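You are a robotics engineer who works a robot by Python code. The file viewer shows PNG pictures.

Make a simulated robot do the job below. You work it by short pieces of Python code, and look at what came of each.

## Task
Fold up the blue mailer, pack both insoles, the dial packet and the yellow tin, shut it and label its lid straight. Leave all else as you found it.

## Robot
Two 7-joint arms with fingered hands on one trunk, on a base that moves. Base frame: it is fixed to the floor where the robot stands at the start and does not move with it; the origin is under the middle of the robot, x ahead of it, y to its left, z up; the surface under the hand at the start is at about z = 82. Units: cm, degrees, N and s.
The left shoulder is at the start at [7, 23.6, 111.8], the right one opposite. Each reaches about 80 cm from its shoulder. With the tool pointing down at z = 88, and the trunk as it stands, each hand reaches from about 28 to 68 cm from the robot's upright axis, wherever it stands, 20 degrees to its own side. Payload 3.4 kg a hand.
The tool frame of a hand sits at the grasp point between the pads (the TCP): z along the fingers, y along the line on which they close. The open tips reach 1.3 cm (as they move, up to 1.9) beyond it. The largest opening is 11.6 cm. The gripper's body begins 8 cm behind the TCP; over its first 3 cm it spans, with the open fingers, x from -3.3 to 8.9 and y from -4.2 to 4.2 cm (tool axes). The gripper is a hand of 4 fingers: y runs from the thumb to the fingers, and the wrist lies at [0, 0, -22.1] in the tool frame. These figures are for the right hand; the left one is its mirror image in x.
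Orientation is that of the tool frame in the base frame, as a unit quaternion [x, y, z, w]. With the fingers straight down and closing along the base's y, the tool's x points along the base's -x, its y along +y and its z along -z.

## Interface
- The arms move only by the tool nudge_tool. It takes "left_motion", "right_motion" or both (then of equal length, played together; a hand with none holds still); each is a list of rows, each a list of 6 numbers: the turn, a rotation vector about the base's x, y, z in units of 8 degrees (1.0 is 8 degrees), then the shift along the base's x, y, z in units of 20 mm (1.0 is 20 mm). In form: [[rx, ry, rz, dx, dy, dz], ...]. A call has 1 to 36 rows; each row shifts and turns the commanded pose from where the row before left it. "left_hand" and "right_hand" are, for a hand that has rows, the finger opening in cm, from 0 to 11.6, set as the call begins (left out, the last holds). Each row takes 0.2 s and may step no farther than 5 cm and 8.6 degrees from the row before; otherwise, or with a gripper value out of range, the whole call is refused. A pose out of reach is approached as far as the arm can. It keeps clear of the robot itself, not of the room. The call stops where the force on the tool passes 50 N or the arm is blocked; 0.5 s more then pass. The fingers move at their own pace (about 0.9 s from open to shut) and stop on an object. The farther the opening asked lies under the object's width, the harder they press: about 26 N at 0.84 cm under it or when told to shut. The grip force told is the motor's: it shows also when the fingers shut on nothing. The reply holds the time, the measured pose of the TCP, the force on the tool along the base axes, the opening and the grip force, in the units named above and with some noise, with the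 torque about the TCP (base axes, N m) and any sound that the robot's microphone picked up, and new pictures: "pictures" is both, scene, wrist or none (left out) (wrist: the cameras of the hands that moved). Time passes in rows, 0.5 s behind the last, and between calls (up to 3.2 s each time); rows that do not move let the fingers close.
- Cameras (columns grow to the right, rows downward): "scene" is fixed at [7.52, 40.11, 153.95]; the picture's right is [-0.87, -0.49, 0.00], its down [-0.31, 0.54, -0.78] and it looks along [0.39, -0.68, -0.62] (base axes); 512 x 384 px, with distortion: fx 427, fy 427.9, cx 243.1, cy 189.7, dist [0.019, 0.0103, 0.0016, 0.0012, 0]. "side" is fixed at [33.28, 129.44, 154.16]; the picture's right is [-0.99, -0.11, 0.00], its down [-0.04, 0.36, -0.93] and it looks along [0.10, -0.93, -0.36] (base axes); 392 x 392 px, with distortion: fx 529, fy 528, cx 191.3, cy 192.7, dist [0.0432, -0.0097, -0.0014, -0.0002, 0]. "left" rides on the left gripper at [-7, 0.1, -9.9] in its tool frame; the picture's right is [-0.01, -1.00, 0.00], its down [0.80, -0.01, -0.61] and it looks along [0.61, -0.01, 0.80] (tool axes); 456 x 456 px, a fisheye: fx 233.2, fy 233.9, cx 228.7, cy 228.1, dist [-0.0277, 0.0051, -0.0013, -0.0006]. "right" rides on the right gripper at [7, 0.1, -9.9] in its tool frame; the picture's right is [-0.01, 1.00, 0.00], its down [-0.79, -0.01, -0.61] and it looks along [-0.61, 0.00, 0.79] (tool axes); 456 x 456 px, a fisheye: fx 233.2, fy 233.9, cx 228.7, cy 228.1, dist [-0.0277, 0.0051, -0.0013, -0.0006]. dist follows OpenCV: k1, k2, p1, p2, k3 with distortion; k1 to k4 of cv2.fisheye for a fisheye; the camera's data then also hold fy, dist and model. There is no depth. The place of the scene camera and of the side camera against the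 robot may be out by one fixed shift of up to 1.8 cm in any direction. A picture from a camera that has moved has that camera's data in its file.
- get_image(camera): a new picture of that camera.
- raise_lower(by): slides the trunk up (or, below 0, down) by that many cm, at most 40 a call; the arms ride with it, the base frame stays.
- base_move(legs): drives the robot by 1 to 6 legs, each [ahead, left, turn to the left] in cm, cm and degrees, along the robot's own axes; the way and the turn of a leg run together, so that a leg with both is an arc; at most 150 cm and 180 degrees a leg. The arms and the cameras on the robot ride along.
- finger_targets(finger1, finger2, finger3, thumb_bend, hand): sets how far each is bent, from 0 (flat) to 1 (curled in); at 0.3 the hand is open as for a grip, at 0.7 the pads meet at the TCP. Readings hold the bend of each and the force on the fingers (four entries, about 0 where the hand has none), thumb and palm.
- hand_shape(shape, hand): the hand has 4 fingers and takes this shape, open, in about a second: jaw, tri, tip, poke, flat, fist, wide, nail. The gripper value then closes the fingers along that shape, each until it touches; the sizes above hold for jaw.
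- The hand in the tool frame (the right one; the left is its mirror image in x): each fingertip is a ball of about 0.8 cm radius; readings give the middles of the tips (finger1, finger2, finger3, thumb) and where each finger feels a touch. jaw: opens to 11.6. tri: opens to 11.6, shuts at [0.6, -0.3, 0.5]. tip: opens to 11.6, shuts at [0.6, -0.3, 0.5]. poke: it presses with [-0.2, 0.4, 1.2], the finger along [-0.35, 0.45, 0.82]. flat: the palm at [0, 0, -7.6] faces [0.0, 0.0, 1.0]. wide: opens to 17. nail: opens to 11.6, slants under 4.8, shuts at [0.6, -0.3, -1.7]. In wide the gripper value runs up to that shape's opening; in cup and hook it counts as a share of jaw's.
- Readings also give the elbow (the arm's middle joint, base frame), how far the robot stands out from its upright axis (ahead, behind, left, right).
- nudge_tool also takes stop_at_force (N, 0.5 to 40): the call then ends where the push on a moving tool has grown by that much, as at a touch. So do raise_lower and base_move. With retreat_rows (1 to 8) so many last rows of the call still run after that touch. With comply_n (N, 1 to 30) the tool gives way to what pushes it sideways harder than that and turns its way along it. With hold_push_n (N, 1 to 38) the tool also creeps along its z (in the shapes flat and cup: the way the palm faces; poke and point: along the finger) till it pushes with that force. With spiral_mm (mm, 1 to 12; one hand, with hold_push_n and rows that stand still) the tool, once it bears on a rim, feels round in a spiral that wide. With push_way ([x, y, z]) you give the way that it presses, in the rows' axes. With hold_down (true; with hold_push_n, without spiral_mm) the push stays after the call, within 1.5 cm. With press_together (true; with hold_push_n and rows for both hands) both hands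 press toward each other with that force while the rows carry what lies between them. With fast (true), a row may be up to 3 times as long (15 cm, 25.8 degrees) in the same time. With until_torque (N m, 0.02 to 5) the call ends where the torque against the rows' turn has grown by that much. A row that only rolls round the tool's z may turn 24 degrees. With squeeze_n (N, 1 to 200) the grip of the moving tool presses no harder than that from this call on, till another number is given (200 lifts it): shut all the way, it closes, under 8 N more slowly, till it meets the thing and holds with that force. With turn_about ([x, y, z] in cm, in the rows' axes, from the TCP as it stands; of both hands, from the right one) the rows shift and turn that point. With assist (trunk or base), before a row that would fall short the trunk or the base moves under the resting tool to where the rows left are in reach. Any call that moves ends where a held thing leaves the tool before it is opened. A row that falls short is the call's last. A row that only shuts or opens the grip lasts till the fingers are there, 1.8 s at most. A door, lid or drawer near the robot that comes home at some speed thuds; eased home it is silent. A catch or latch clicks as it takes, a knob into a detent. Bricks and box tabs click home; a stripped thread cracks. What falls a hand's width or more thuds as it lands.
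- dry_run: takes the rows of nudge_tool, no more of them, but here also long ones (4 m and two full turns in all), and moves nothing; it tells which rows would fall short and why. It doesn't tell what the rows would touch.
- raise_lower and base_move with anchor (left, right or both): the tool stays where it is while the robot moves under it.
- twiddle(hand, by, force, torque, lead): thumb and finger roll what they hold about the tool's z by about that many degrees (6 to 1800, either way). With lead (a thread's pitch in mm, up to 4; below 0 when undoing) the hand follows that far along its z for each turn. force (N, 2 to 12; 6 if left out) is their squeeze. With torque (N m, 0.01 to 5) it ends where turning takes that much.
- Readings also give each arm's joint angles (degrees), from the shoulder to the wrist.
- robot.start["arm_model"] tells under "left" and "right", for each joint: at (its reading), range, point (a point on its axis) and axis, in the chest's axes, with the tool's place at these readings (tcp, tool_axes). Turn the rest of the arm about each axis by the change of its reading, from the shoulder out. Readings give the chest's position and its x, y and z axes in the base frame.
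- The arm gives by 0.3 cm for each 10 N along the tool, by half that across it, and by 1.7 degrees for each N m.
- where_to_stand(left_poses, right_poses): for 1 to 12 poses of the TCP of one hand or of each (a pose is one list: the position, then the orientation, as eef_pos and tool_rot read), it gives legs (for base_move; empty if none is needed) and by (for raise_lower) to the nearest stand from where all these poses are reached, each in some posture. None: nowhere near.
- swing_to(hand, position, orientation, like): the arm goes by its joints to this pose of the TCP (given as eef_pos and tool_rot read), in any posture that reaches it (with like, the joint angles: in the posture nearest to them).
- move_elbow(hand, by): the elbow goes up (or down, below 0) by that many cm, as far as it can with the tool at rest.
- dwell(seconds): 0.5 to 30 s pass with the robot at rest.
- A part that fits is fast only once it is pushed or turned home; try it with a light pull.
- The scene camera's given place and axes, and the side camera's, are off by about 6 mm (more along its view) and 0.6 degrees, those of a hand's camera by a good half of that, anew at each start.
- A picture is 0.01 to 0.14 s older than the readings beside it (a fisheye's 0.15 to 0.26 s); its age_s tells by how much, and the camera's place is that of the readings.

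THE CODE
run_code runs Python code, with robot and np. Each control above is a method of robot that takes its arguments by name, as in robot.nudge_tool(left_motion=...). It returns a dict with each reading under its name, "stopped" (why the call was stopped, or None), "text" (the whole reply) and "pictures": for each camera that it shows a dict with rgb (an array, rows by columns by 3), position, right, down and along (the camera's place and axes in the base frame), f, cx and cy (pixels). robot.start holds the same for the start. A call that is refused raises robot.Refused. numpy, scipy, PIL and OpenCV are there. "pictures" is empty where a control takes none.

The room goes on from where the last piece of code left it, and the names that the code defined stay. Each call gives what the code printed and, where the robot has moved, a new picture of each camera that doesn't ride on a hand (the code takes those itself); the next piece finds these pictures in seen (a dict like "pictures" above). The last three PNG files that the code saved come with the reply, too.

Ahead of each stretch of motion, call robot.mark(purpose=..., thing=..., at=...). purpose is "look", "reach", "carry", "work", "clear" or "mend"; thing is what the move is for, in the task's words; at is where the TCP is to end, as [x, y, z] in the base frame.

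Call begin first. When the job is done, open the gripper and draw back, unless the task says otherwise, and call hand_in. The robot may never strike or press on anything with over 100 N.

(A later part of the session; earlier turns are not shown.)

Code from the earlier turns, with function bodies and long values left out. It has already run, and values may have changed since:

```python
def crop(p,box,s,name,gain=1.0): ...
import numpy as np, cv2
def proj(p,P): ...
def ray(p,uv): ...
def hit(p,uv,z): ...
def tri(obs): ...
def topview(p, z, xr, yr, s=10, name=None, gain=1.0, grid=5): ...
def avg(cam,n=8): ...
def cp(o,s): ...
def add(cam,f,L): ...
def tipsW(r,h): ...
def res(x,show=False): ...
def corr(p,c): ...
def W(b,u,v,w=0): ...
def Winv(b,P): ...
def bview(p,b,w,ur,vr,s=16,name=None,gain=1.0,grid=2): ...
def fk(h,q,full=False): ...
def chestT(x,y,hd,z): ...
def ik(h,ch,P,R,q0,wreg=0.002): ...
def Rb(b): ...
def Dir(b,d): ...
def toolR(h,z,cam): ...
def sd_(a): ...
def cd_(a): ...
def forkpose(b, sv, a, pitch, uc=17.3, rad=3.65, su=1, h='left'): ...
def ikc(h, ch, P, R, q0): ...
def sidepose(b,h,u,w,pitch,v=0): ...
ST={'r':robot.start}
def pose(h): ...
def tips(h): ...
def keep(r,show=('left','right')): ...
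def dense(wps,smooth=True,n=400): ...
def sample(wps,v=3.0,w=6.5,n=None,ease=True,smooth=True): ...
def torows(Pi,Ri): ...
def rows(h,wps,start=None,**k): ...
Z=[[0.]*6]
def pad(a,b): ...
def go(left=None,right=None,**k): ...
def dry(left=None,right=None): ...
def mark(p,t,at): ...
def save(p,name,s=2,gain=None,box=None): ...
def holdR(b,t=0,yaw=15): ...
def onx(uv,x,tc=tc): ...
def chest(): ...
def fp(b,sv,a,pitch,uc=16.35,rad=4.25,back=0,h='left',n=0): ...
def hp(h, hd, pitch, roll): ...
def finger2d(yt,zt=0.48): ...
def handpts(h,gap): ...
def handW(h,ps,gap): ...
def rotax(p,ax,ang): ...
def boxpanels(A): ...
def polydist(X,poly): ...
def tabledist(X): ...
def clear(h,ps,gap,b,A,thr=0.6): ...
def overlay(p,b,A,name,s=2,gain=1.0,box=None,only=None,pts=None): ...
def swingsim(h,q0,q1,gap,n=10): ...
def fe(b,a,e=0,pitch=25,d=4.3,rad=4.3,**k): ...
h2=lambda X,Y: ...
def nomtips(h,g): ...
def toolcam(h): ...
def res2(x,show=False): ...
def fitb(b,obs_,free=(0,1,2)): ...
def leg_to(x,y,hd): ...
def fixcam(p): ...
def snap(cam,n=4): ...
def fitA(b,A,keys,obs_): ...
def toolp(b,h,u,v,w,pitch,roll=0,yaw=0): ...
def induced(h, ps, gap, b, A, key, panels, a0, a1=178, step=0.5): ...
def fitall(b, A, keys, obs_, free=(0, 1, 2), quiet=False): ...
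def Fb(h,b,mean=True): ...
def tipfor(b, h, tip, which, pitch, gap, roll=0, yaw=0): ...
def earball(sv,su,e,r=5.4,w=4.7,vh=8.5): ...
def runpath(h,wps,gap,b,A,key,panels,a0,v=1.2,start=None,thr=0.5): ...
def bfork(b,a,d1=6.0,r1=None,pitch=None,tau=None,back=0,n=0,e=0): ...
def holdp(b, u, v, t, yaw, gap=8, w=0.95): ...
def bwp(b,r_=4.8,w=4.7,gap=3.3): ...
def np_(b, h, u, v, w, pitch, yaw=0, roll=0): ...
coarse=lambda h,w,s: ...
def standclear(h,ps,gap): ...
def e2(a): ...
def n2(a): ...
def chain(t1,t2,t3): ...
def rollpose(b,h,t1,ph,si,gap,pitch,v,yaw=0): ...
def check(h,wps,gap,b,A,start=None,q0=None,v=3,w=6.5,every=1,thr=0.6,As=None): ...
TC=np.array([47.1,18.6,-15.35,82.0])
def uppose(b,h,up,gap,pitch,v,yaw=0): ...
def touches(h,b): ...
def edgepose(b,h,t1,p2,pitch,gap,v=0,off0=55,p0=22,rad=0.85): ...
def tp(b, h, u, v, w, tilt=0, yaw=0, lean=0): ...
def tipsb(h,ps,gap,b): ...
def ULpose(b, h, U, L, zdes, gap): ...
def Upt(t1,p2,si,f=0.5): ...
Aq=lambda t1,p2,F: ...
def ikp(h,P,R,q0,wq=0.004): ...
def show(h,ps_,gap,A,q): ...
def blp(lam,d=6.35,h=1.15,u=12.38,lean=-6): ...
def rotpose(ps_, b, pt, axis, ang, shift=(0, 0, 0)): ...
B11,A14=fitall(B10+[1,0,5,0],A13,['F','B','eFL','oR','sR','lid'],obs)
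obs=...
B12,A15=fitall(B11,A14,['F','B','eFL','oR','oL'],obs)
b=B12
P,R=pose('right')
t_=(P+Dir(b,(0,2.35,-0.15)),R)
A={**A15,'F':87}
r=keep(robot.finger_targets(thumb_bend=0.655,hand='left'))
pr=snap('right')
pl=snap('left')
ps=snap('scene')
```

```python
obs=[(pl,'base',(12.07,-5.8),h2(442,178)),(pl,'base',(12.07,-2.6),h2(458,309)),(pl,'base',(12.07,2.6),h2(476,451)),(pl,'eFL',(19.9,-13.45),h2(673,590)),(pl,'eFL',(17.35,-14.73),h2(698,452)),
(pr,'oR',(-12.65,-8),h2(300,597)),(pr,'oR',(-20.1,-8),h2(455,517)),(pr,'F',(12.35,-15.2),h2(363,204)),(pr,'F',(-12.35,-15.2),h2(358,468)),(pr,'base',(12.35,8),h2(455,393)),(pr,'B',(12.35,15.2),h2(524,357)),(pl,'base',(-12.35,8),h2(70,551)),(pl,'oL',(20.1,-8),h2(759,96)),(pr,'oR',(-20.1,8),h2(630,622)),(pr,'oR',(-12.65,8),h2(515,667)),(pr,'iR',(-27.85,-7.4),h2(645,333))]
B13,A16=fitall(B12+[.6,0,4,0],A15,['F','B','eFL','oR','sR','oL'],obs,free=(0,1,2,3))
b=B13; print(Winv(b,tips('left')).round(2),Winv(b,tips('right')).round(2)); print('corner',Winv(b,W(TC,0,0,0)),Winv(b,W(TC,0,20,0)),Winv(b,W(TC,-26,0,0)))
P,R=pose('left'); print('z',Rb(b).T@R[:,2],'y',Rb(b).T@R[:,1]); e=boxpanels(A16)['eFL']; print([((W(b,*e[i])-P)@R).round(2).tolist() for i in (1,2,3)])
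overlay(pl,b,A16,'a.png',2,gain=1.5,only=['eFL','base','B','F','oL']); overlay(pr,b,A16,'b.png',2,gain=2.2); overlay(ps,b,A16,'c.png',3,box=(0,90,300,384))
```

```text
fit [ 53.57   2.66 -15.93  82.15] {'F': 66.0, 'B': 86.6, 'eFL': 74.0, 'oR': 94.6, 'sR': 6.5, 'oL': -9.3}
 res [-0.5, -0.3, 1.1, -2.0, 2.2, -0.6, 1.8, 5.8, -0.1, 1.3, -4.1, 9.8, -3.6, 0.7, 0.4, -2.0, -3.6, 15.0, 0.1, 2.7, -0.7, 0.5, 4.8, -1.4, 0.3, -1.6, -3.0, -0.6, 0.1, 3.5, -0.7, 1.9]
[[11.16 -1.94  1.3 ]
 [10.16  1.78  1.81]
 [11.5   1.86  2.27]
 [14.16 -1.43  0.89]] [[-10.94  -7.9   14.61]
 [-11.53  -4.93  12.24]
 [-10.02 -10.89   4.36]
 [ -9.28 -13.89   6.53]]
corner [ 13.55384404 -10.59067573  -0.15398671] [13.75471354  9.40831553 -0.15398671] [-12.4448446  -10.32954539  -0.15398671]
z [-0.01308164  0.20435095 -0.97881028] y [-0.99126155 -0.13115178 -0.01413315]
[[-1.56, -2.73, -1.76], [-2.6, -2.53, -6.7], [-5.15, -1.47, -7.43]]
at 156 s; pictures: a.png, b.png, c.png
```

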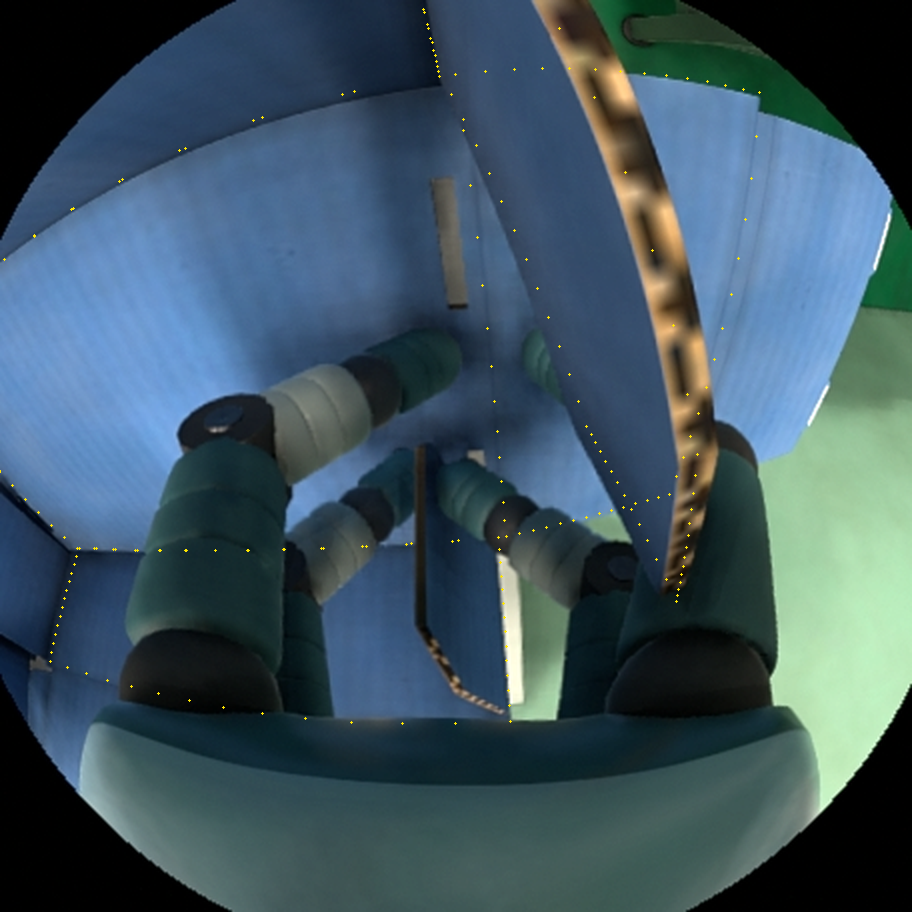

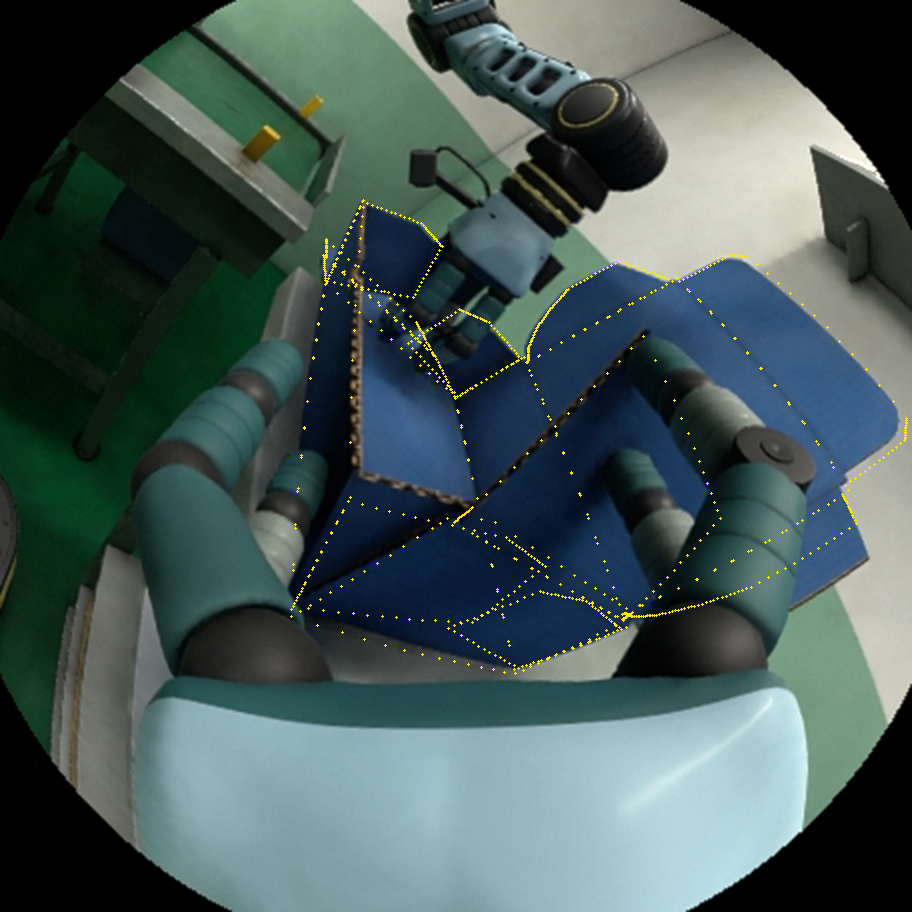

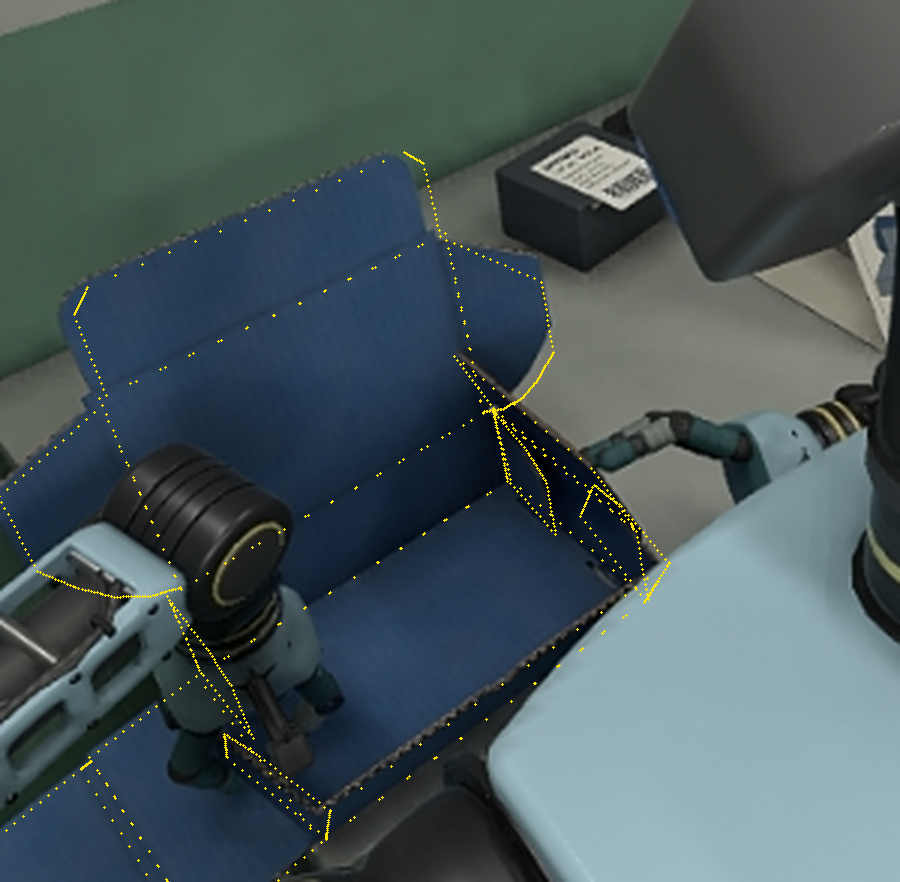

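```python
b=B13.copy(); b[3]=82.13; B13=b
L0=pose('left'); T=Winv(b,tips('left'))
for s in (1,-1):
    p1=rotpose(L0,b,T[0],(0,0,1),7.5*s); print(s,(Rb(b).T@p1[1][:,1]).round(3))
    if abs((Rb(b).T@p1[1][:,1])[1])<0.05: pY=p1
p2=rotpose(pY,b,T[3],(0,1,0),-3.5,(0,0,0.55)); print('z',Rb(b).T@p2[1][:,2],Winv(b,p2[0]+np.array(ST['r']['left_fingertips'])@p2[1].T).round(2))
mark('mend','blue mailer front-left ear',p2[0])
r=go(left=rows('left',[p2],n=3)+Z,hold_push_n=5,push_way=[0,0,-1])
print(touches('left',b),Fb('right',b))
r=keep(robot.finger_targets(finger1=0.64,thumb_bend=0.71,hand='left'))
print(r['left_bend'],r['left_fingertips'],touches('left',b),touches('right',b),Fb('right',b),Winv(b,tips('left')).round(2))
pr=snap('right'); pl=snap('left'); ps=snap('scene')
overlay(pl,b,A16,'a.png',2,gain=1.5,only=['eFL','base','B','F','oL']); overlay(pr,b,A16,'b.png',2,gain=2.2)
```

```text
1 [-1.    -0.001 -0.014]
-1 [-0.966 -0.259 -0.014]
z [-0.04607707  0.2043102  -0.97782117] [[11.19 -1.94  2.05]
 [10.71  1.88  2.6 ]
 [12.08  1.78  2.97]
 [14.2  -1.83  1.46]]
t 157.7 stopped: None
  | left joints allow a turn about the tool's z of: [160.0, -210.0]
  | stops so far: 1
  left P [56.76, 14.35, 84.36] F [2.7, 4.1, 8.2] T [0.28, 0.12, -0.06] gap 1.34 grip 12.2 ff [0.1, 7.0, 7.1, 0.0, 9.8, 0.0] q [67.2, 59.3, -77.4, 127.6, 65.4, -85.1, -16.8]
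    left_touch [None, [1.78, 0.46, 0.49], [1.85, 0.15, 0.14], [-2.36, -1.82, 1.59]]
  right P [41.65, -5.29, 91.54] F [-0.1, -1.2, 0.4] T [0.04, 0.03, -0.05] gap 8.5 grip 0.0 ff [0.0, 0.7, 0.1, 0.0, 0.1, 0.1] q [-13.4, 45.3, -14.5, 124.5, -54.9, 48.3, 131.5]
    right_touch [None, [-1.92, 4.76, 1.08], None, None]
[(1, [11.65, 1.71, 2.16], [0.63, -0.12, -0.11]), (2, [11.98, 1.7, 2.5], [-0.42, -0.02, -0.14]), (3, [13.84, -2.1, 0.09], [0.09, -0.36, -1.0])] [-1.18  0.23  0.4 ]
t 158.6 stopped: None
  | stops so far: 1
  left P [56.64, 14.16, 84.18] F [0.7, 1.2, -0.8] T [-0.06, 0.01, 0.01] gap 0.18 grip 8.9 ff [0.0, 8.3, 8.8, 0.0, 0.1, 0.0] q [66.8, 59.4, -77.6, 127.8, 65.0, -84.4, -16.4]
    left_mean force [1.37, 1.88, 2.9]
    left_touch [None, [1.77, 0.5, 0.41], [1.86, 0.3, 0.03], None]
  right P [41.56, -5.36, 91.45] F [-0.3, -0.8, -0.1] T [0.0, 0.0, 0.01] gap 8.57 grip 0.1 ff [0.0, 0.6, 0.4, 0.0, 0.0, 0.1] q [-13.4, 45.4, -14.4, 124.6, -54.9, 48.3, 131.6]
    right_mean force [-0.43, -0.89, -0.02]
    right_touch [None, [-1.87, 4.75, 1.05], [-2.2, -4.51, 0.66], None]
[0.63, 0.68, 0.73, 0.75] [[-1.88, 1.86, 0.53], [1.91, 1.09, 0.44], [1.9, -0.26, -0.01], [-1.88, 0.25, 0.11]] [(1, [11.4, 1.62, 2.06], [0.59, -0.14, -0.03]), (2, [11.62, 1.62, 2.44], [-0.56, -0.03, -0.02])] [(1, [-11.08, -4.86, 11.98], [0.59, -0.04, -0.23]), (2, [-10.11, -10.12, 4.4], [-0.01, 0.62, 0.25])] [-0.97 -0.17 -0.02] [[ 9.99 -1.92  1.23]
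 [10.81  1.76  2.09]
 [12.18  1.65  2.46]
 [11.63 -2.01  1.55]]
at 159 s; pictures: scene, side, a.png, b.png
```

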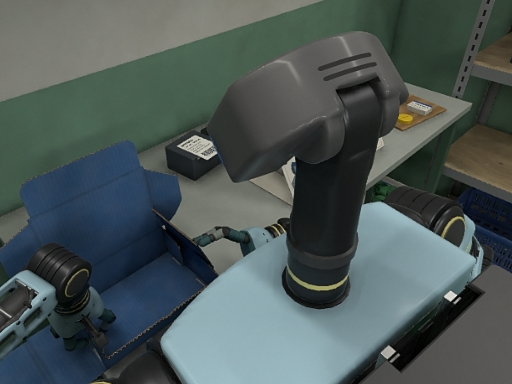

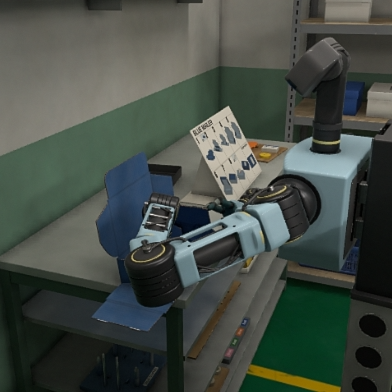

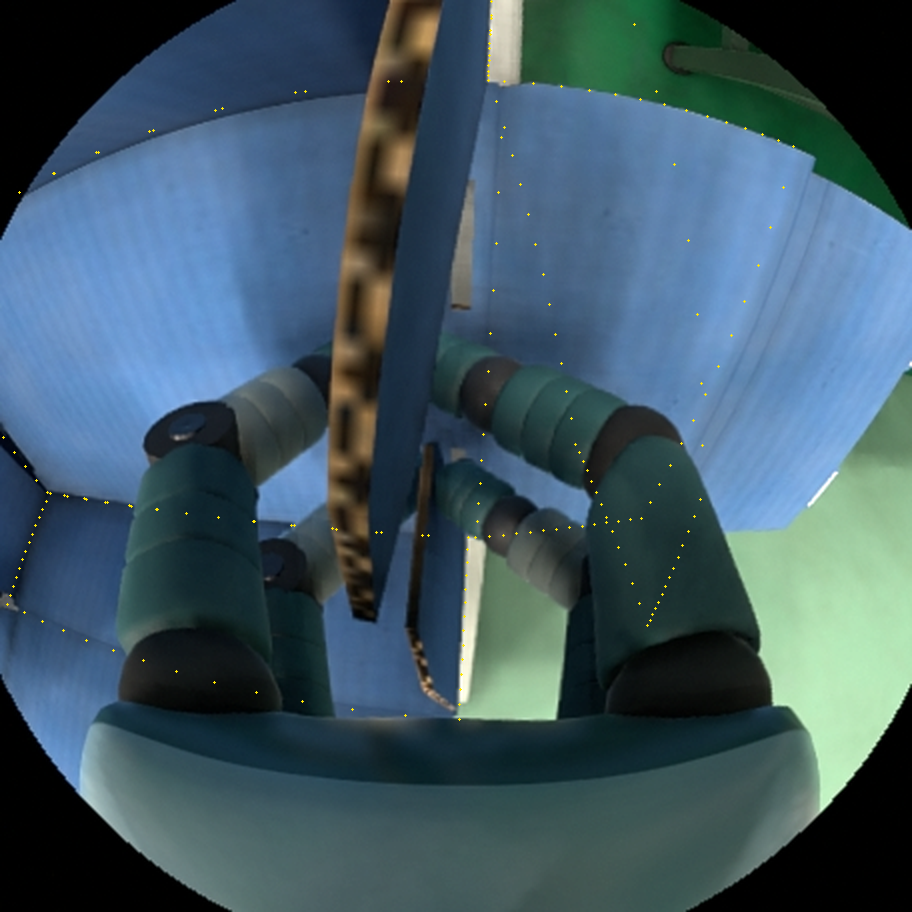

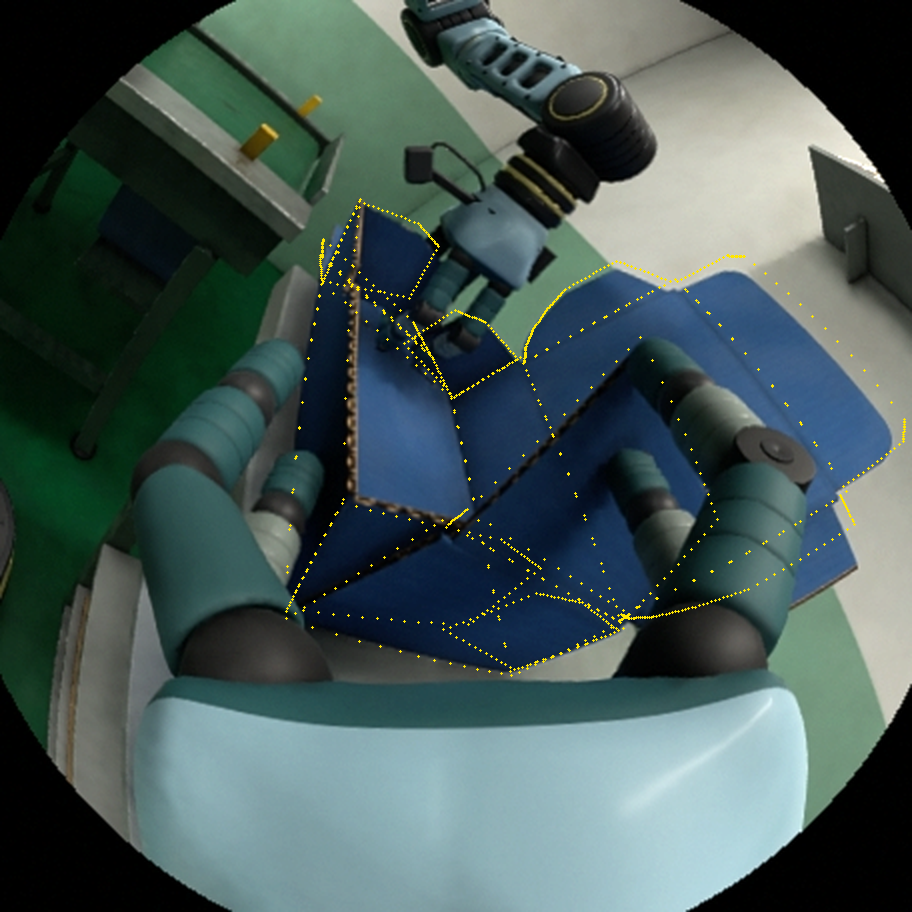

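```python
mark('work','blue mailer front-left ear',pose('left')[0])
r=keep(robot.finger_targets(thumb_bend=0.70,hand='left'),show=('left',))
print(r['left_bend'],r['left_fingertips'])
L0=pose('left'); T=Winv(b,tips('left'))
p1=rotpose(L0,b,T[0],(1,0,0),-2.5); p2=rotpose(p1,b,T[0],(0,1,0),6.0,(0,0,-0.3))
print('z',Rb(b).T@p2[1][:,2],Winv(b,p2[0]+np.array(ST['r']['left_fingertips'])@p2[1].T).round(2))
r=go(left=rows('left',[p2],n=2)+Z*2,hold_push_n=20,hold_down=True,push_way=[0,0,-1])
print(r['left_bend'],r['left_fingertips'],touches('left',b),touches('right',b),Fb('right',b),Winv(b,tips('left')).round(2),Winv(b,tips('right')).round(2))
pr=snap('right'); pl=snap('left'); ps=snap('scene')
overlay(pl,b,{**A16,'eFL':100,'oL':0},'a.png',2,gain=1.5,only=['eFL','base','B','F','oL']); overlay(pr,b,A16,'b.png',2,gain=2.2)
```

```text
t 159.6 stopped: None
  | stops so far: 1
  left P [56.63, 13.92, 84.19] F [1.8, -1.7, 5.6] T [0.01, 0.1, 0.08] gap 1.18 grip 11.0 ff [0.0, 7.8, 8.3, 0.0, 5.6, 0.0] q [66.9, 59.2, -77.5, 127.7, 65.3, -84.6, -16.3]
    left_mean force [0.27, -0.75, 2.16]
    left_touch [None, [1.76, 0.53, 0.38], [1.93, 0.16, 0.05], [-2.39, -1.01, 1.39]]
[0.64, 0.68, 0.73, 0.69] [[-1.87, 1.66, 0.49], [1.91, 1.09, 0.44], [1.9, -0.26, -0.01], [-1.88, -1.02, 0.45]]
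z [ 0.04746502  0.25671128 -0.96532191] [[ 9.96 -1.86  0.97]
 [10.47  1.78  2.02]
 [11.8   1.66  2.52]
 [12.64 -1.88  1.14]]
t 160.8 stopped: None
  | left joints allow a turn about the tool's z of: [160.0, -210.0]
  | stops so far: 1
  left P [56.44, 13.85, 84.18] F [2.8, -1.5, 19.6] T [-0.11, 0.56, 0.09] gap 0.69 grip 19.1 ff [13.9, 7.3, 7.7, 0.0, 10.1, 0.1] q [67.9, 55.2, -79.5, 127.7, 60.7, -90.3, -13.2]
    left_mean force [1.66, -0.37, 19.31]
    left_touch [[-2.3, 1.72, 1.27], [1.8, 0.55, 0.48], [2.06, 0.22, 0.11], [-2.15, -0.69, 1.42]]
  right P [41.61, -5.36, 91.56] F [-0.9, 0.4, 0.2] T [0.02, 0.0, -0.01] gap 8.51 grip 0.1 ff [0.1, 0.5, 0.2, 0.0, 0.1, 0.1] q [-13.2, 45.2, -14.6, 124.3, -54.9, 48.4, 131.5]
    right_mean force [-0.21, -0.06, 0.1]
    right_touch [None, [-1.89, 4.85, 1.08], None, None]
[0.65, 0.68, 0.73, 0.7] [[-1.94, 1.6, 0.35], [1.91, 1.06, 0.53], [1.84, -0.4, -0.05], [-1.78, -0.59, 0.51]] [(0, [9.89, -2.21, 0.18], [-0.08, -0.12, -0.98]), (1, [11.01, 1.56, 2.01], [0.51, -0.12, 0.04]), (2, [11.32, 1.72, 2.45], [-0.61, 0.26, -0.12]), (3, [12.3, -2.04, 0.17], [0.14, -0.13, -0.97])] [(1, [-11.05, -4.73, 12.15], [0.69, -0.04, -0.14])] [-0.12 -0.19  0.1 ] [[ 9.97 -2.09  1.17]
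 [10.5   1.68  1.97]
 [11.94  1.46  2.57]
 [12.17 -1.91  1.14]] [[-11.02  -7.73  14.6 ]
 [-11.74  -4.69  12.29]
 [-10.07 -10.69   4.26]
 [ -9.33 -13.67   6.49]]
at 161 s; pictures: scene, side, a.png, b.png
```

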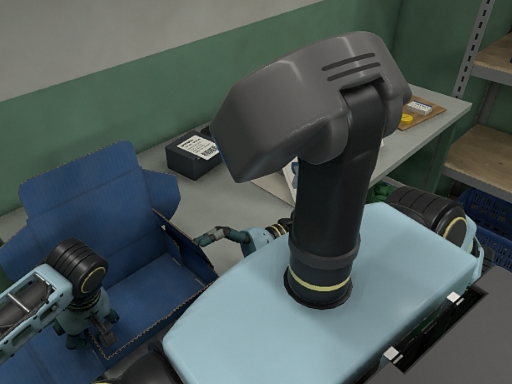

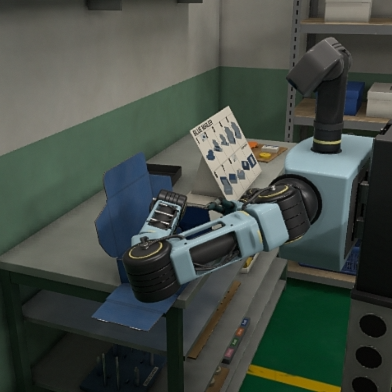

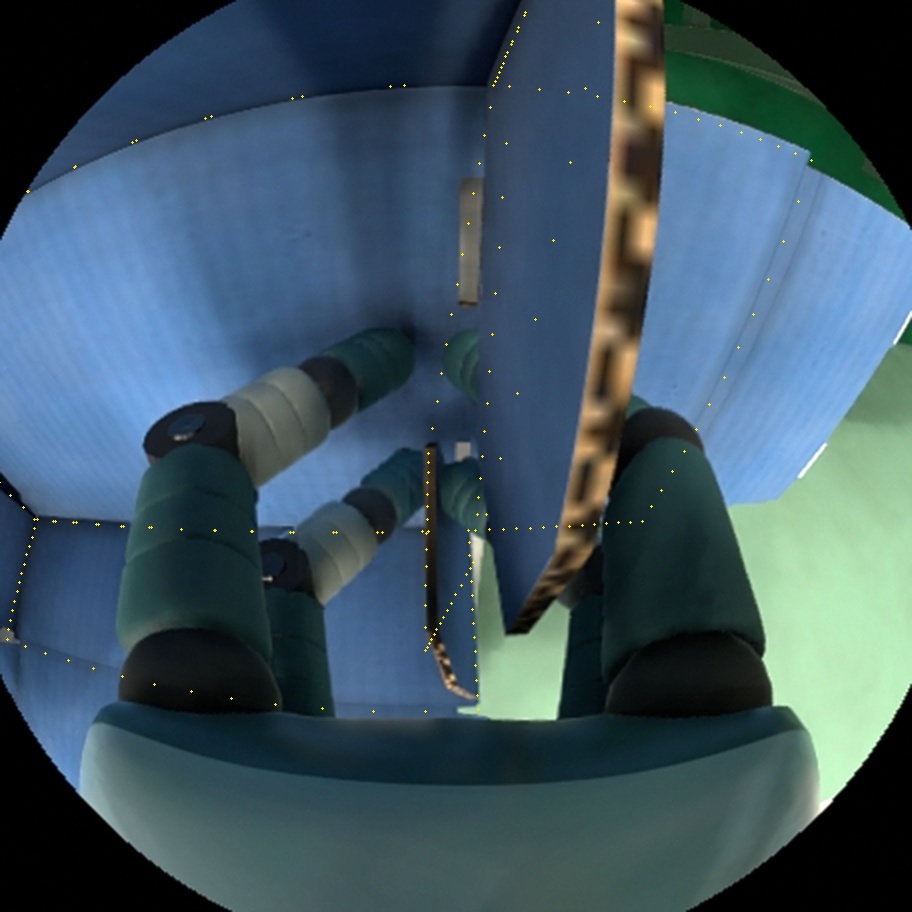

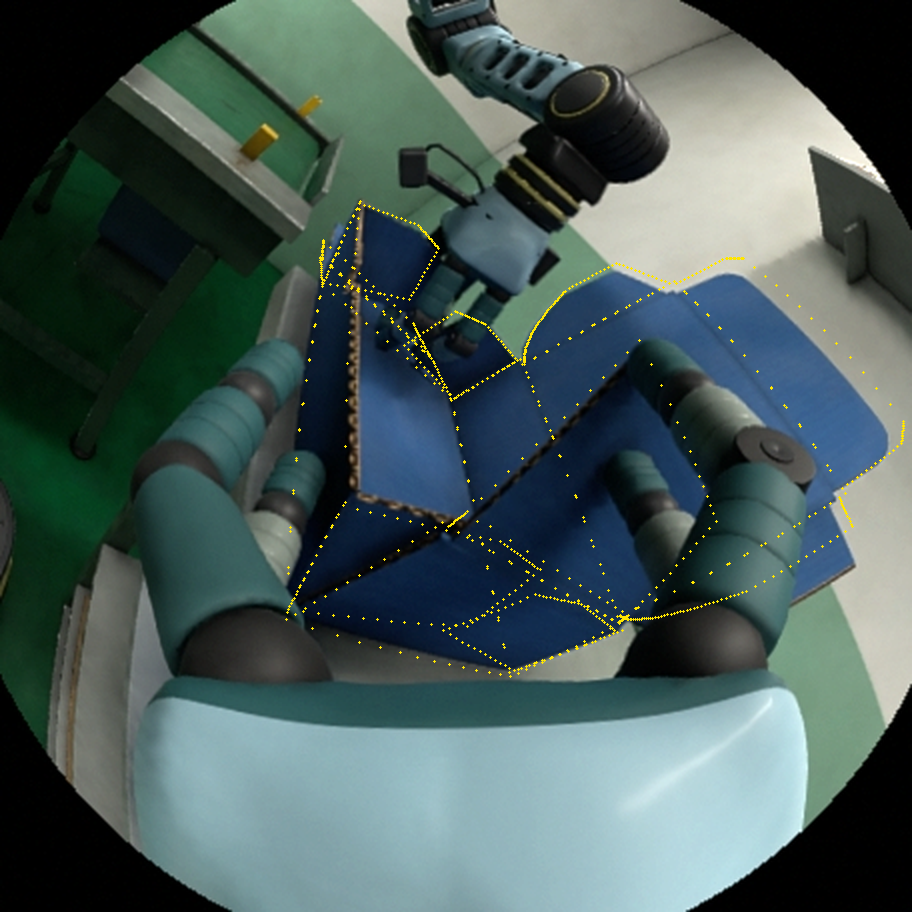

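```python
P,R=pose('right'); t_=(P+Dir(b,(-0.35,1.85,-0.05)),R)
mark('work','blue mailer front wall',t_[0])
r=go(right=rows('right',[t_],n=4)+Z)
print(touches('left',b),touches('right',b),Fb('right',b),Winv(b,tips('right')).round(2))
pr=snap('right'); pl=snap('left'); ps=snap('scene')
A={**A16,'F':87,'eFL':100,'oL':0,'B':83}
overlay(pl,b,A,'a.png',2,gain=1.5,only=['eFL','base','B','F','oL']); overlay(pr,b,A,'b.png',2,gain=2.2); overlay(ps,b,A,'c.png',3,box=(0,90,300,384))
```

```text
t 162.4 stopped: None
  | right joints allow a turn about the tool's z of: [120.0, -310.0]
  | stops so far: 1
  left P [56.44, 13.85, 84.18] F [2.7, -1.2, 19.6] T [-0.09, 0.52, 0.05] gap 0.69 grip 19.1 ff [13.9, 7.3, 7.6, 0.1, 9.9, 0.0] q [67.9, 55.1, -79.4, 127.7, 60.8, -90.3, -13.2]
    left_touch [[-2.3, 1.76, 1.3], [1.8, 0.49, 0.42], [2.03, 0.16, 0.1], [-2.15, -0.68, 1.38]]
  right P [43.1, -6.3, 91.51] F [-1.0, 1.6, 0.6] T [0.04, 0.06, -0.04] gap 8.56 grip 0.1 ff [0.1, 0.4, 1.6, 0.0, 0.1, 0.1] q [-8.8, 44.4, -16.0, 120.7, -54.4, 49.7, 132.3]
    right_touch [None, [-1.99, 4.73, 1.18], [-2.39, -4.71, 0.55], None]
[(0, [9.85, -2.2, 0.15], [-0.12, -0.11, -1.02]), (1, [11.07, 1.54, 2.07], [0.57, -0.14, 0.1]), (2, [11.38, 1.69, 2.45], [-0.55, 0.22, -0.12]), (3, [12.29, -2.05, 0.21], [0.13, -0.14, -0.93])] [(1, [-11.45, -3.0, 11.93], [0.62, 0.16, -0.25]), (2, [-10.69, -8.4, 4.19], [-0.13, 0.62, -0.03])] [ 1.26 -1.4   0.6 ] [[-11.52  -6.02  14.55]
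 [-12.08  -3.16  12.18]
 [-10.56  -9.02   4.22]
 [ -9.82 -11.98   6.46]]
at 162 s; pictures: scene, side, a.png, b.png, c.png
```

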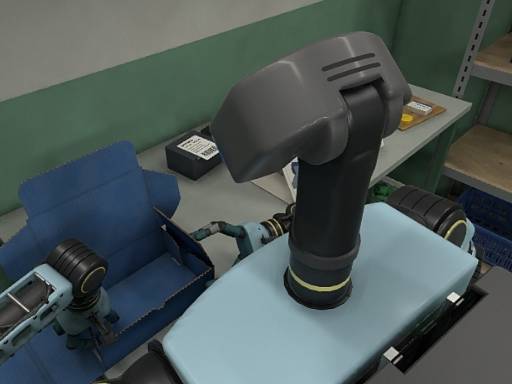

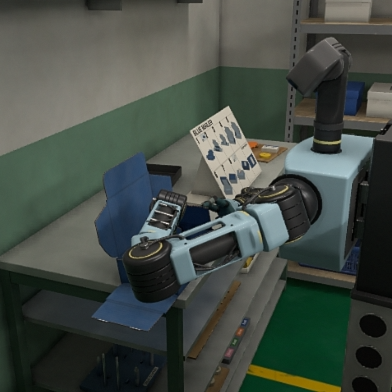

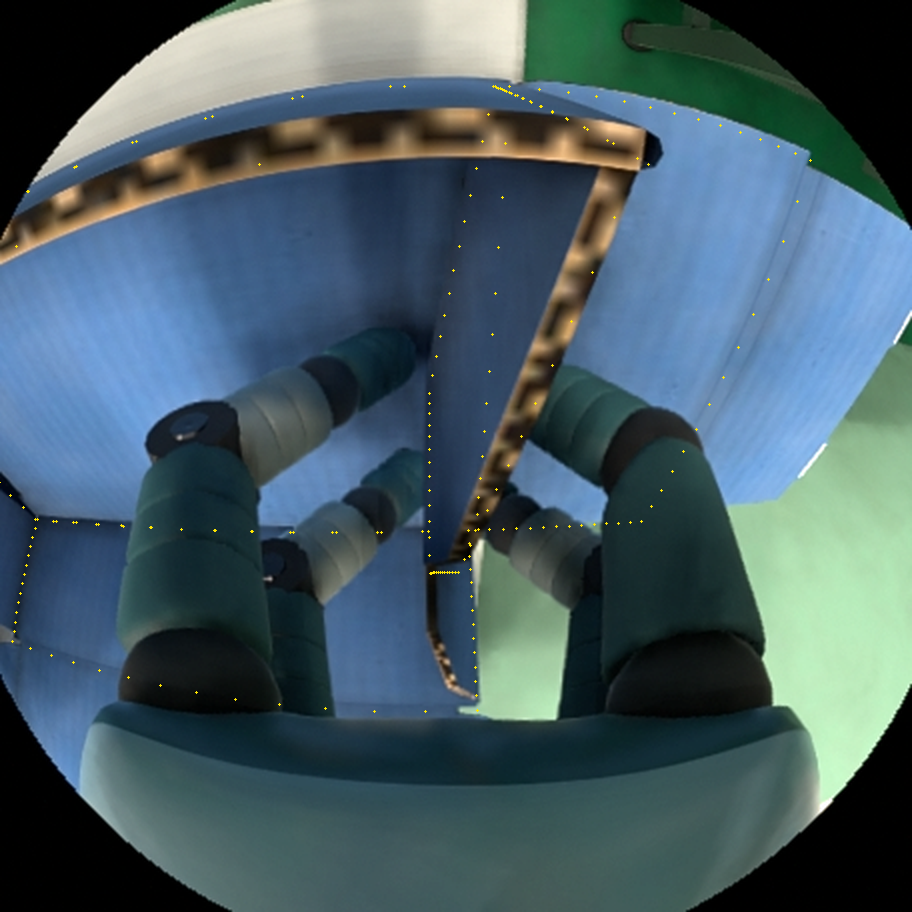

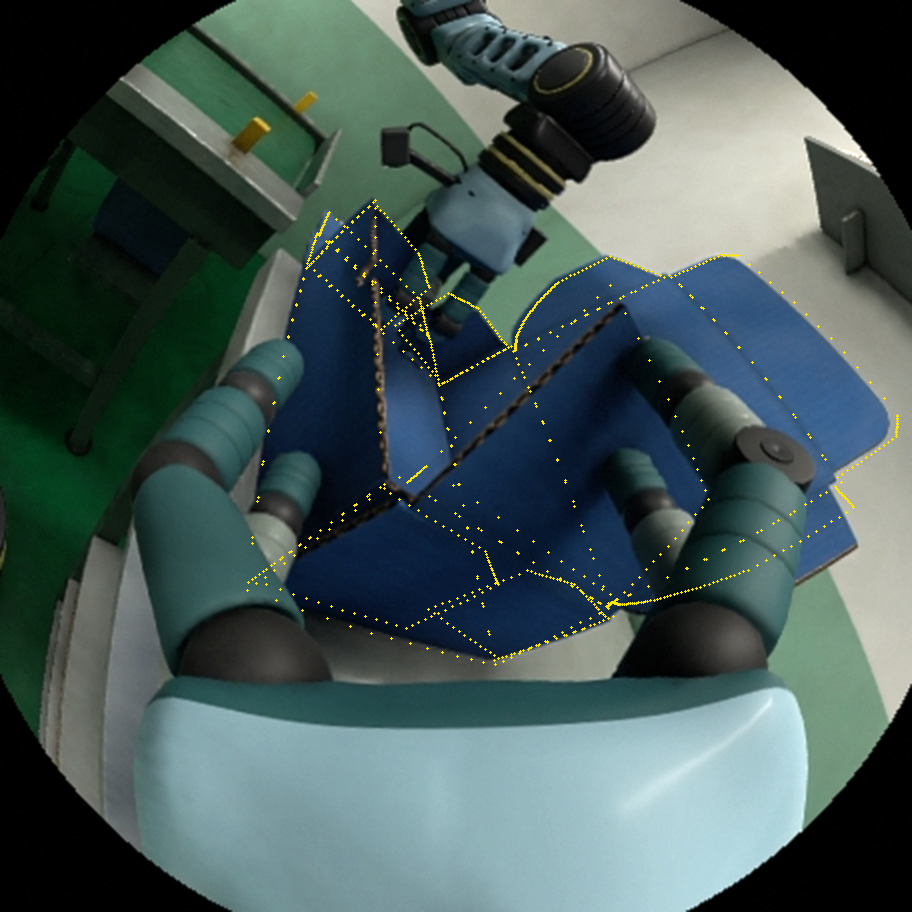

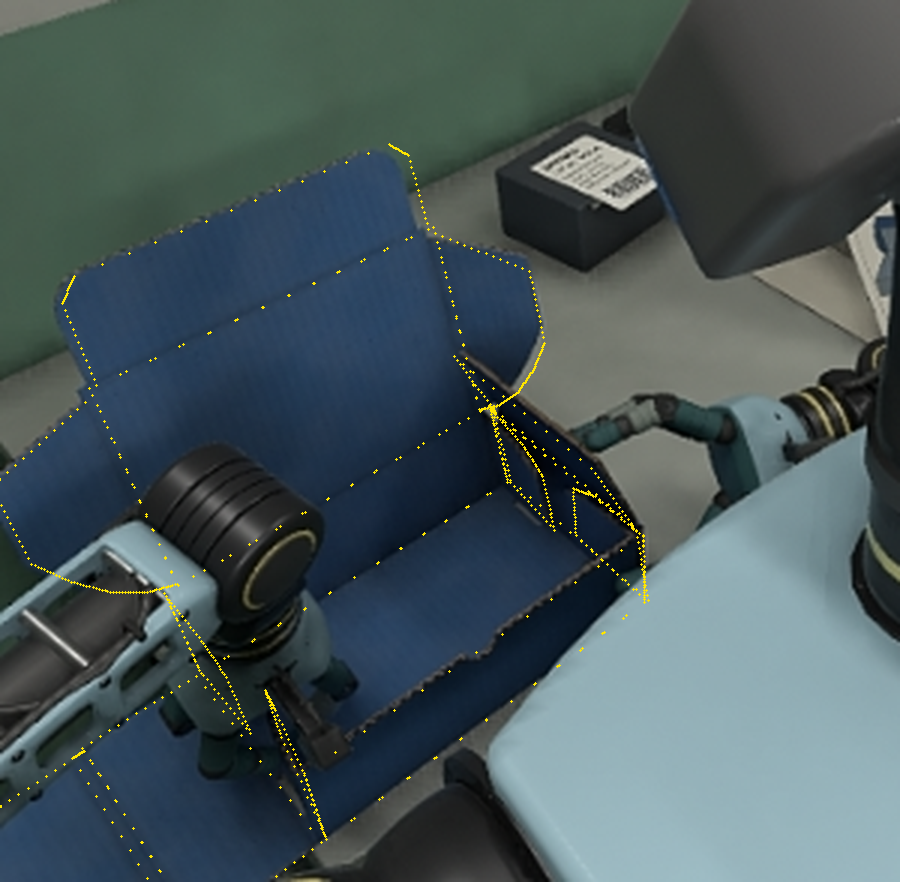

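```python
mark('work','blue mailer front-left ear',pose('left')[0])
r=keep(robot.finger_targets(finger1=0.70,thumb_bend=0.78,hand='left'))
print(r['left_bend'],r['left_fingertips'],touches('left',b),touches('right',b),Fb('right',b),Winv(b,tips('left')).round(2))
pr=snap('right'); pl=snap('left'); ps=snap('scene')
overlay(pl,b,A,'a.png',2,gain=1.5,only=['eFL','base','B','F','oL'])
```

```text
t 163.4 stopped: None
  | stops so far: 1
  left P [56.51, 13.81, 84.07] F [1.3, -2.8, 18.5] T [-0.31, 0.62, 0.02] gap 0.03 grip 26.8 ff [28.7, 7.2, 7.5, 0.1, 8.6, 0.0] q [67.8, 55.3, -79.4, 127.7, 60.9, -89.9, -13.4]
    left_mean force [1.73, -2.59, 18.96]
    left_touch [[-2.2, 1.38, 0.96], [1.79, 0.53, 0.57], [1.95, 0.22, 0.09], [-1.98, 0.57, -0.1]]
  right P [43.05, -6.34, 91.5] F [-2.4, 0.7, -1.0] T [0.04, 0.12, -0.03] gap 8.6 grip 0.0 ff [0.1, 0.3, 2.4, 0.1, 0.0, 0.0] q [-8.9, 44.5, -16.0, 120.7, -54.3, 49.7, 132.3]
    right_mean force [-1.54, 1.0, -0.39]
    right_touch [None, [-1.95, 4.81, 1.2], [-2.35, -4.73, 0.56], None]
[0.66, 0.68, 0.73, 0.8] [[-1.9, 1.45, 0.33], [1.91, 1.06, 0.53], [1.84, -0.4, -0.05], [-1.83, -0.04, 0.03]] [(0, [10.19, -2.11, 0.42], [0.09, -0.13, -0.68]), (1, [11.01, 1.65, 1.82], [0.53, -0.11, -0.05]), (2, [11.3, 1.68, 2.33], [-0.62, 0.14, -0.13]), (3, [10.97, -2.17, 1.52], [-0.61, -0.18, 0.07])] [(1, [-11.51, -3.02, 12.01], [0.74, 0.13, -0.27]), (2, [-10.71, -8.47, 4.19], [-0.11, 0.58, -0.02])] [ 0.54 -1.76 -0.39] [[10.1  -1.98  1.1 ]
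 [10.48  1.76  1.87]
 [11.92  1.54  2.46]
 [11.58 -1.99  1.45]]
at 163 s; pictures: scene, side, a.png
```

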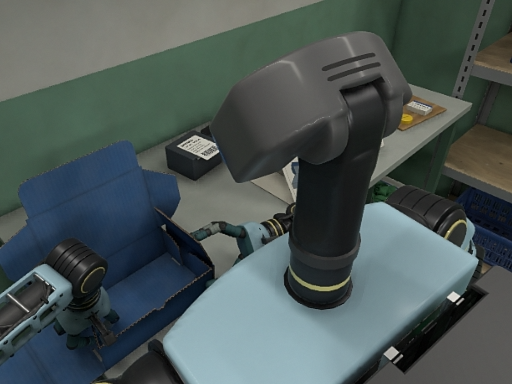

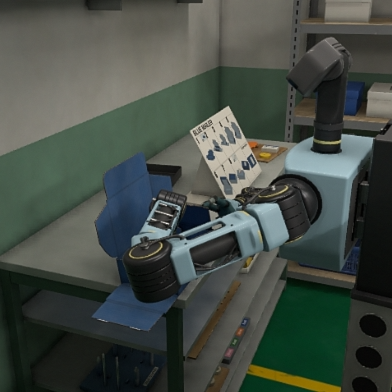

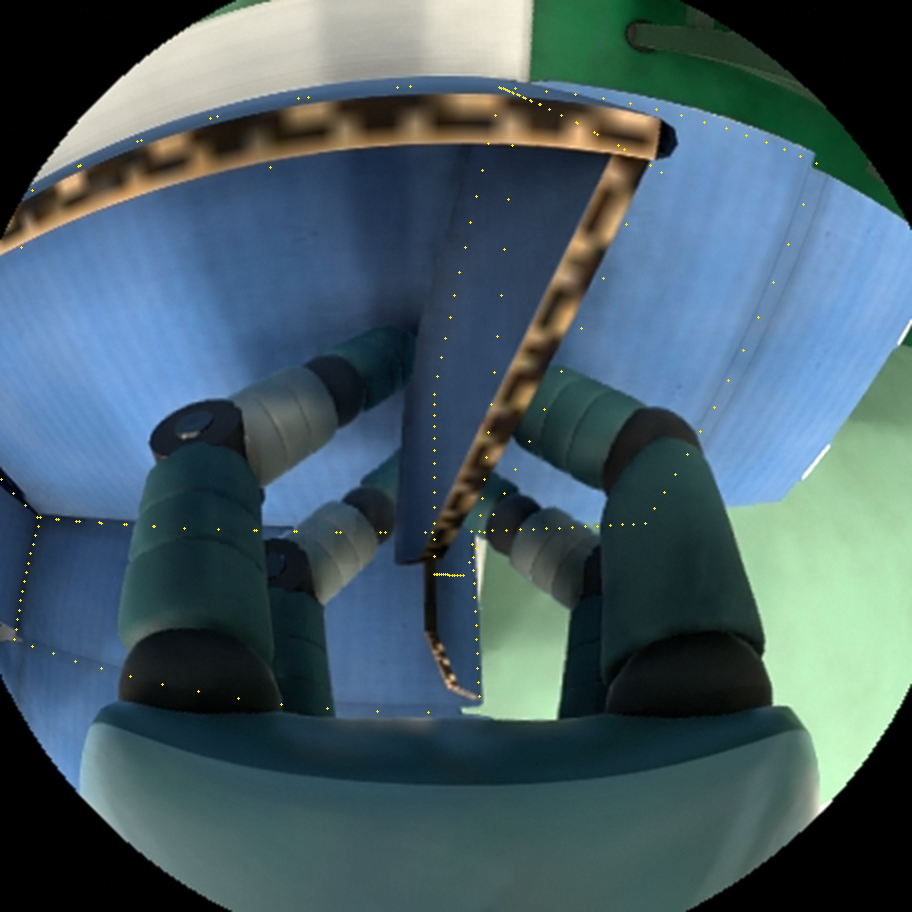

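```python
print([l for l in r['text'].split('\n') if 'press' in l])
A17={**A16,'F':86,'B':84,'eFL':104,'eBL':100,'oL':0,'oR':90,'sR':12,'iR':12,'eFR':92,'eBR':98,'wR':58}
T=Winv(b,tips('right')); 
u1,w1_=Upt(90,22,4.8); u2,w2_=Upt(91,26,5.4)
k6=[ULpose(b,'right',(T[1,0],None,T[1,2]+.1),(-11.8,-9.75,4.3),(1,0,-.12),8.5),ULpose(b,'right',(u1,None,w1_),(-14.2,-8.6,4.6),(1,0,-.25),8.5)]
k6.append(uppose(b,'right',(-12.65-u2,w2_),8.5,20,-2.3))
for p2,si,pi_ in [(48,5.3,29),(70,5.1,39),(92,5.0,49)]:
    u3,w3_=Upt(91,p2,si); k6.append(uppose(b,'right',(-12.65-u3,w3_),8.5,pi_,-2.3))
q=np.array(ST['r']['right_joint angles'])
for p_,p2 in zip(k6,(24,22,26,48,70,92)): q=show('right',p_,8.5,{**A17,'oR':91,'sR':p2/2,'iR':p2/2},q)
ra,q=check('right',k6[:3],8.5,b,A17,v=1.4,w=6,thr=0.4); rb=rows('right',k6[3:],start=k6[2],v=1.0,w=4); print(len(ra),len(rb)); dry(right=ra+rb)
```

```text
[]
[[-12.0, -6.7, 14.7], [-12.3, -3.7, 12.4], [-11.8, -9.7, 4.3], [-11.5, -12.8, 6.6]] [] [ -1.  45. -18. 114. -51.  62. 132.] e 0.0 0.0 [-45. -39.  10.]
[[-11.1, -6.8, 14.8], [-11.6, -3.5, 12.9], [-14.2, -8.6, 4.6], [-13.7, -11.9, 6.5]] ['iR:tip 0.22'] [ 13.  49. -23. 115. -62.  68. 140.] e 0.0 0.0 [-47. -35.  12.]
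[[-10.7, -4.2, 13.3], [-10.7, -0.4, 13.3], [-14.2, -0.4, 3.9], [-14.2, -4.2, 3.9]] ['iR:tip -0.00'] [ 22.  41. -26. 104. -69.  73. 113.] e 0.0 0.0 [-44. -30.  11.]
[[-8.8, -4.2, 12.2], [-8.8, -0.4, 12.2], [-13.7, -0.4, 3.4], [-13.7, -4.2, 3.4]] ['oR:tip 0.22', 'iR:tip -0.00'] [ 27.  41. -31. 108. -78.  73. 121.] e 0.0 0.0 [-44. -29.  12.]
[[-7.6, -4.2, 10.5], [-7.6, -0.4, 10.5], [-13.9, -0.4, 2.7], [-13.9, -4.2, 2.7]] ['oR:tip 0.43', 'iR:tip -0.00'] [ 33.  41. -36. 110. -86.  76. 129.] e 0.0 0.0 [-44. -27.  13.]
[[-7.0, -4.2, 8.6], [-7.0, -0.4, 8.6], [-14.6, -0.4, 1.9], [-14.6, -4.2, 1.9]] ['iR:tip -0.00'] [ 38.  39. -42. 111. -94.  81. 135.] e 0.0 0.0 [-44. -25.  13.]
[-11.5  -7.6   9.4] ['F:tip -0.17', 'eFR:dist 0.35'] oth 17.5 q [ -9.  44. -16. 120. -54.  50. 132.] e 0.0 0.0 elb [-45. -41.   9.]
[-11.8  -7.9   9.4] ['F:tip 0.16'] oth 17.9 q [ -7.  45. -16. 119. -53.  54. 132.] e 0.0 0.0 elb [-45. -41.   9.]
[-12.3  -8.3   9.5] [] oth 18.1 q [ -2.  45. -18. 115. -51.  61. 132.] e 0.0 0.0 elb [-45. -39.  10.]
[-12.6  -8.2   9.6] ['F:tip 0.31', 'eFR:tip 0.31'] oth 17.9 q [  2.  47. -19. 115. -54.  63. 134.] e 0.0 0.0 elb [-46. -38.  10.]
[-12.9  -8.    9.7] ['F:tip 0.36', 'eFR:tip 0.36'] oth 17.6 q [  7.  49. -21. 115. -57.  65. 137.] e 0.0 0.0 elb [-46. -36.  11.]
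[-13.1  -7.8   9.8] ['iR:tip 0.24'] oth 17.3 q [ 12.  50. -23. 115. -60.  67. 139.] e 0.0 0.0 elb [-47. -35.  12.]
[-13.2  -7.4   9.8] ['iR:tip 0.31'] oth 17.3 q [ 13.  49. -23. 115. -62.  68. 136.] e 0.0 0.0 elb [-47. -34.  12.]
[-13.3  -6.6   9.7] ['iR:tip 0.37'] oth 17.4 q [ 15.  48. -24. 114. -63.  69. 131.] e 0.0 0.0 elb [-46. -34.  12.]
[-13.3  -5.6   9.5] ['iR:tip 0.28'] oth 17.4 q [ 17.  46. -24. 112. -65.  71. 126.] e 0.0 0.0 elb [-46. -33.  12.]
[-13.2  -4.3   9.3] ['iR:tip 0.06'] oth 17.3 q [ 19.  44. -25. 109. -67.  72. 120.] e 0.0 0.0 elb [-45. -32.  11.]
[-13.   -3.    8.9] ['iR:tip -0.25'] oth 17.0 q [ 21.  42. -26. 106. -68.  72. 115.] e 0.0 0.0 elb [-45. -31.  11.]
[-12.9  -2.3   8.8] ['iR:tip -0.43'] oth 16.9 q [ 22.  41. -26. 104. -69.  73. 113.] e 0.0 0.0 elb [-44. -30.  11.]
11 9
dry [20] every row is in reach
right fingertips at the last pose, as now bent (base frame): [[47.8, -2.9, 90.7], [51.5, -3.9, 90.6], [49.4, -11.3, 84.0], [45.8, -10.3, 84.0]]
at 163 s; pictures: scene, side
```

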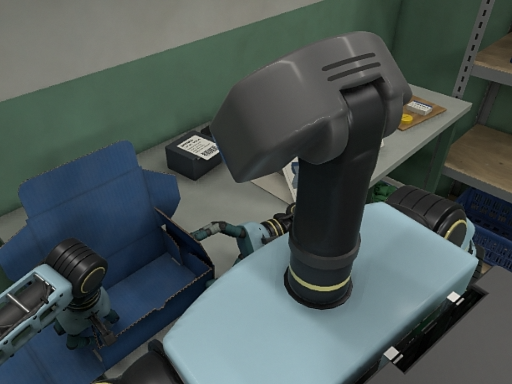

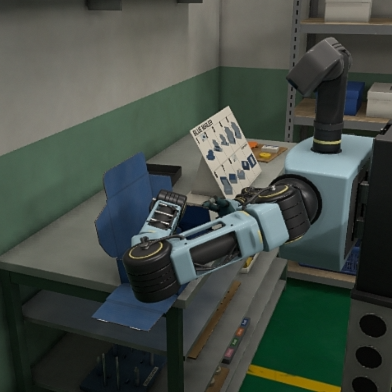

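```python
mark('work','blue mailer right side wall',k6[-1][0])
r=go(right=ra+rb+Z)
print(touches('left',b),touches('right',b),Fb('right',b),Winv(b,tips('right')).round(2))
pr=snap('right'); pl=snap('left'); ps=snap('scene')
A={**A17,'oR':91,'sR':46,'iR':46}
overlay(pl,b,A,'a.png',2,gain=1.8,only=['eFL','base','B','F','oL','eBR','oR','iR']); overlay(pr,b,A,'b.png',2,gain=2.2,only=['oR','sR','iR','F','B']); overlay(ps,b,A,'c.png',3,box=(0,90,300,384))
```

```text
t 167.8 stopped: None
  | right joints allow a turn about the tool's z of: [50.0, -300.0]
  | stops so far: 1
  left P [56.52, 13.83, 84.08] F [2.8, -2.7, 19.0] T [-0.29, 0.64, 0.02] gap 0.04 grip 27.1 ff [28.7, 7.2, 7.6, 0.0, 8.7, 0.0] q [67.9, 55.3, -79.3, 127.9, 60.9, -90.0, -13.2]
    left_touch [[-2.16, 1.32, 1.0], [1.88, 0.54, 0.41], [2.04, 0.24, 0.12], [-2.22, 0.56, -0.11]]
  right P [48.42, -7.28, 87.83] F [0.9, 0.9, 2.7] T [0.1, 0.01, -0.05] gap 8.59 grip 0.1 ff [1.5, 1.1, 0.0, 0.0, 0.0, 0.0] q [39.6, 40.6, -43.2, 111.3, -93.1, 79.2, 135.6]
    right_touch [[1.93, 4.81, 1.0], [-1.91, 4.69, 1.02], None, None]
[(0, [10.27, -2.06, 0.4], [0.15, -0.08, -0.71]), (1, [11.01, 1.7, 2.01], [0.52, -0.06, 0.12]), (2, [11.3, 1.78, 2.34], [-0.64, 0.24, -0.13]), (3, [11.0, -2.4, 1.48], [-0.58, -0.29, -0.12])] [(0, [-6.7, -4.18, 8.11], [0.1, 0.04, -0.71]), (1, [-6.77, -0.34, 8.04], [0.02, 0.01, -0.79])] [1.11 0.62 2.7 ] [[ -6.81  -4.22   8.82]
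 [ -6.79  -0.35   8.83]
 [-14.38  -0.23   2.03]
 [-14.5   -4.11   1.9 ]]
at 168 s; pictures: scene, side, a.png, b.png, c.png
```

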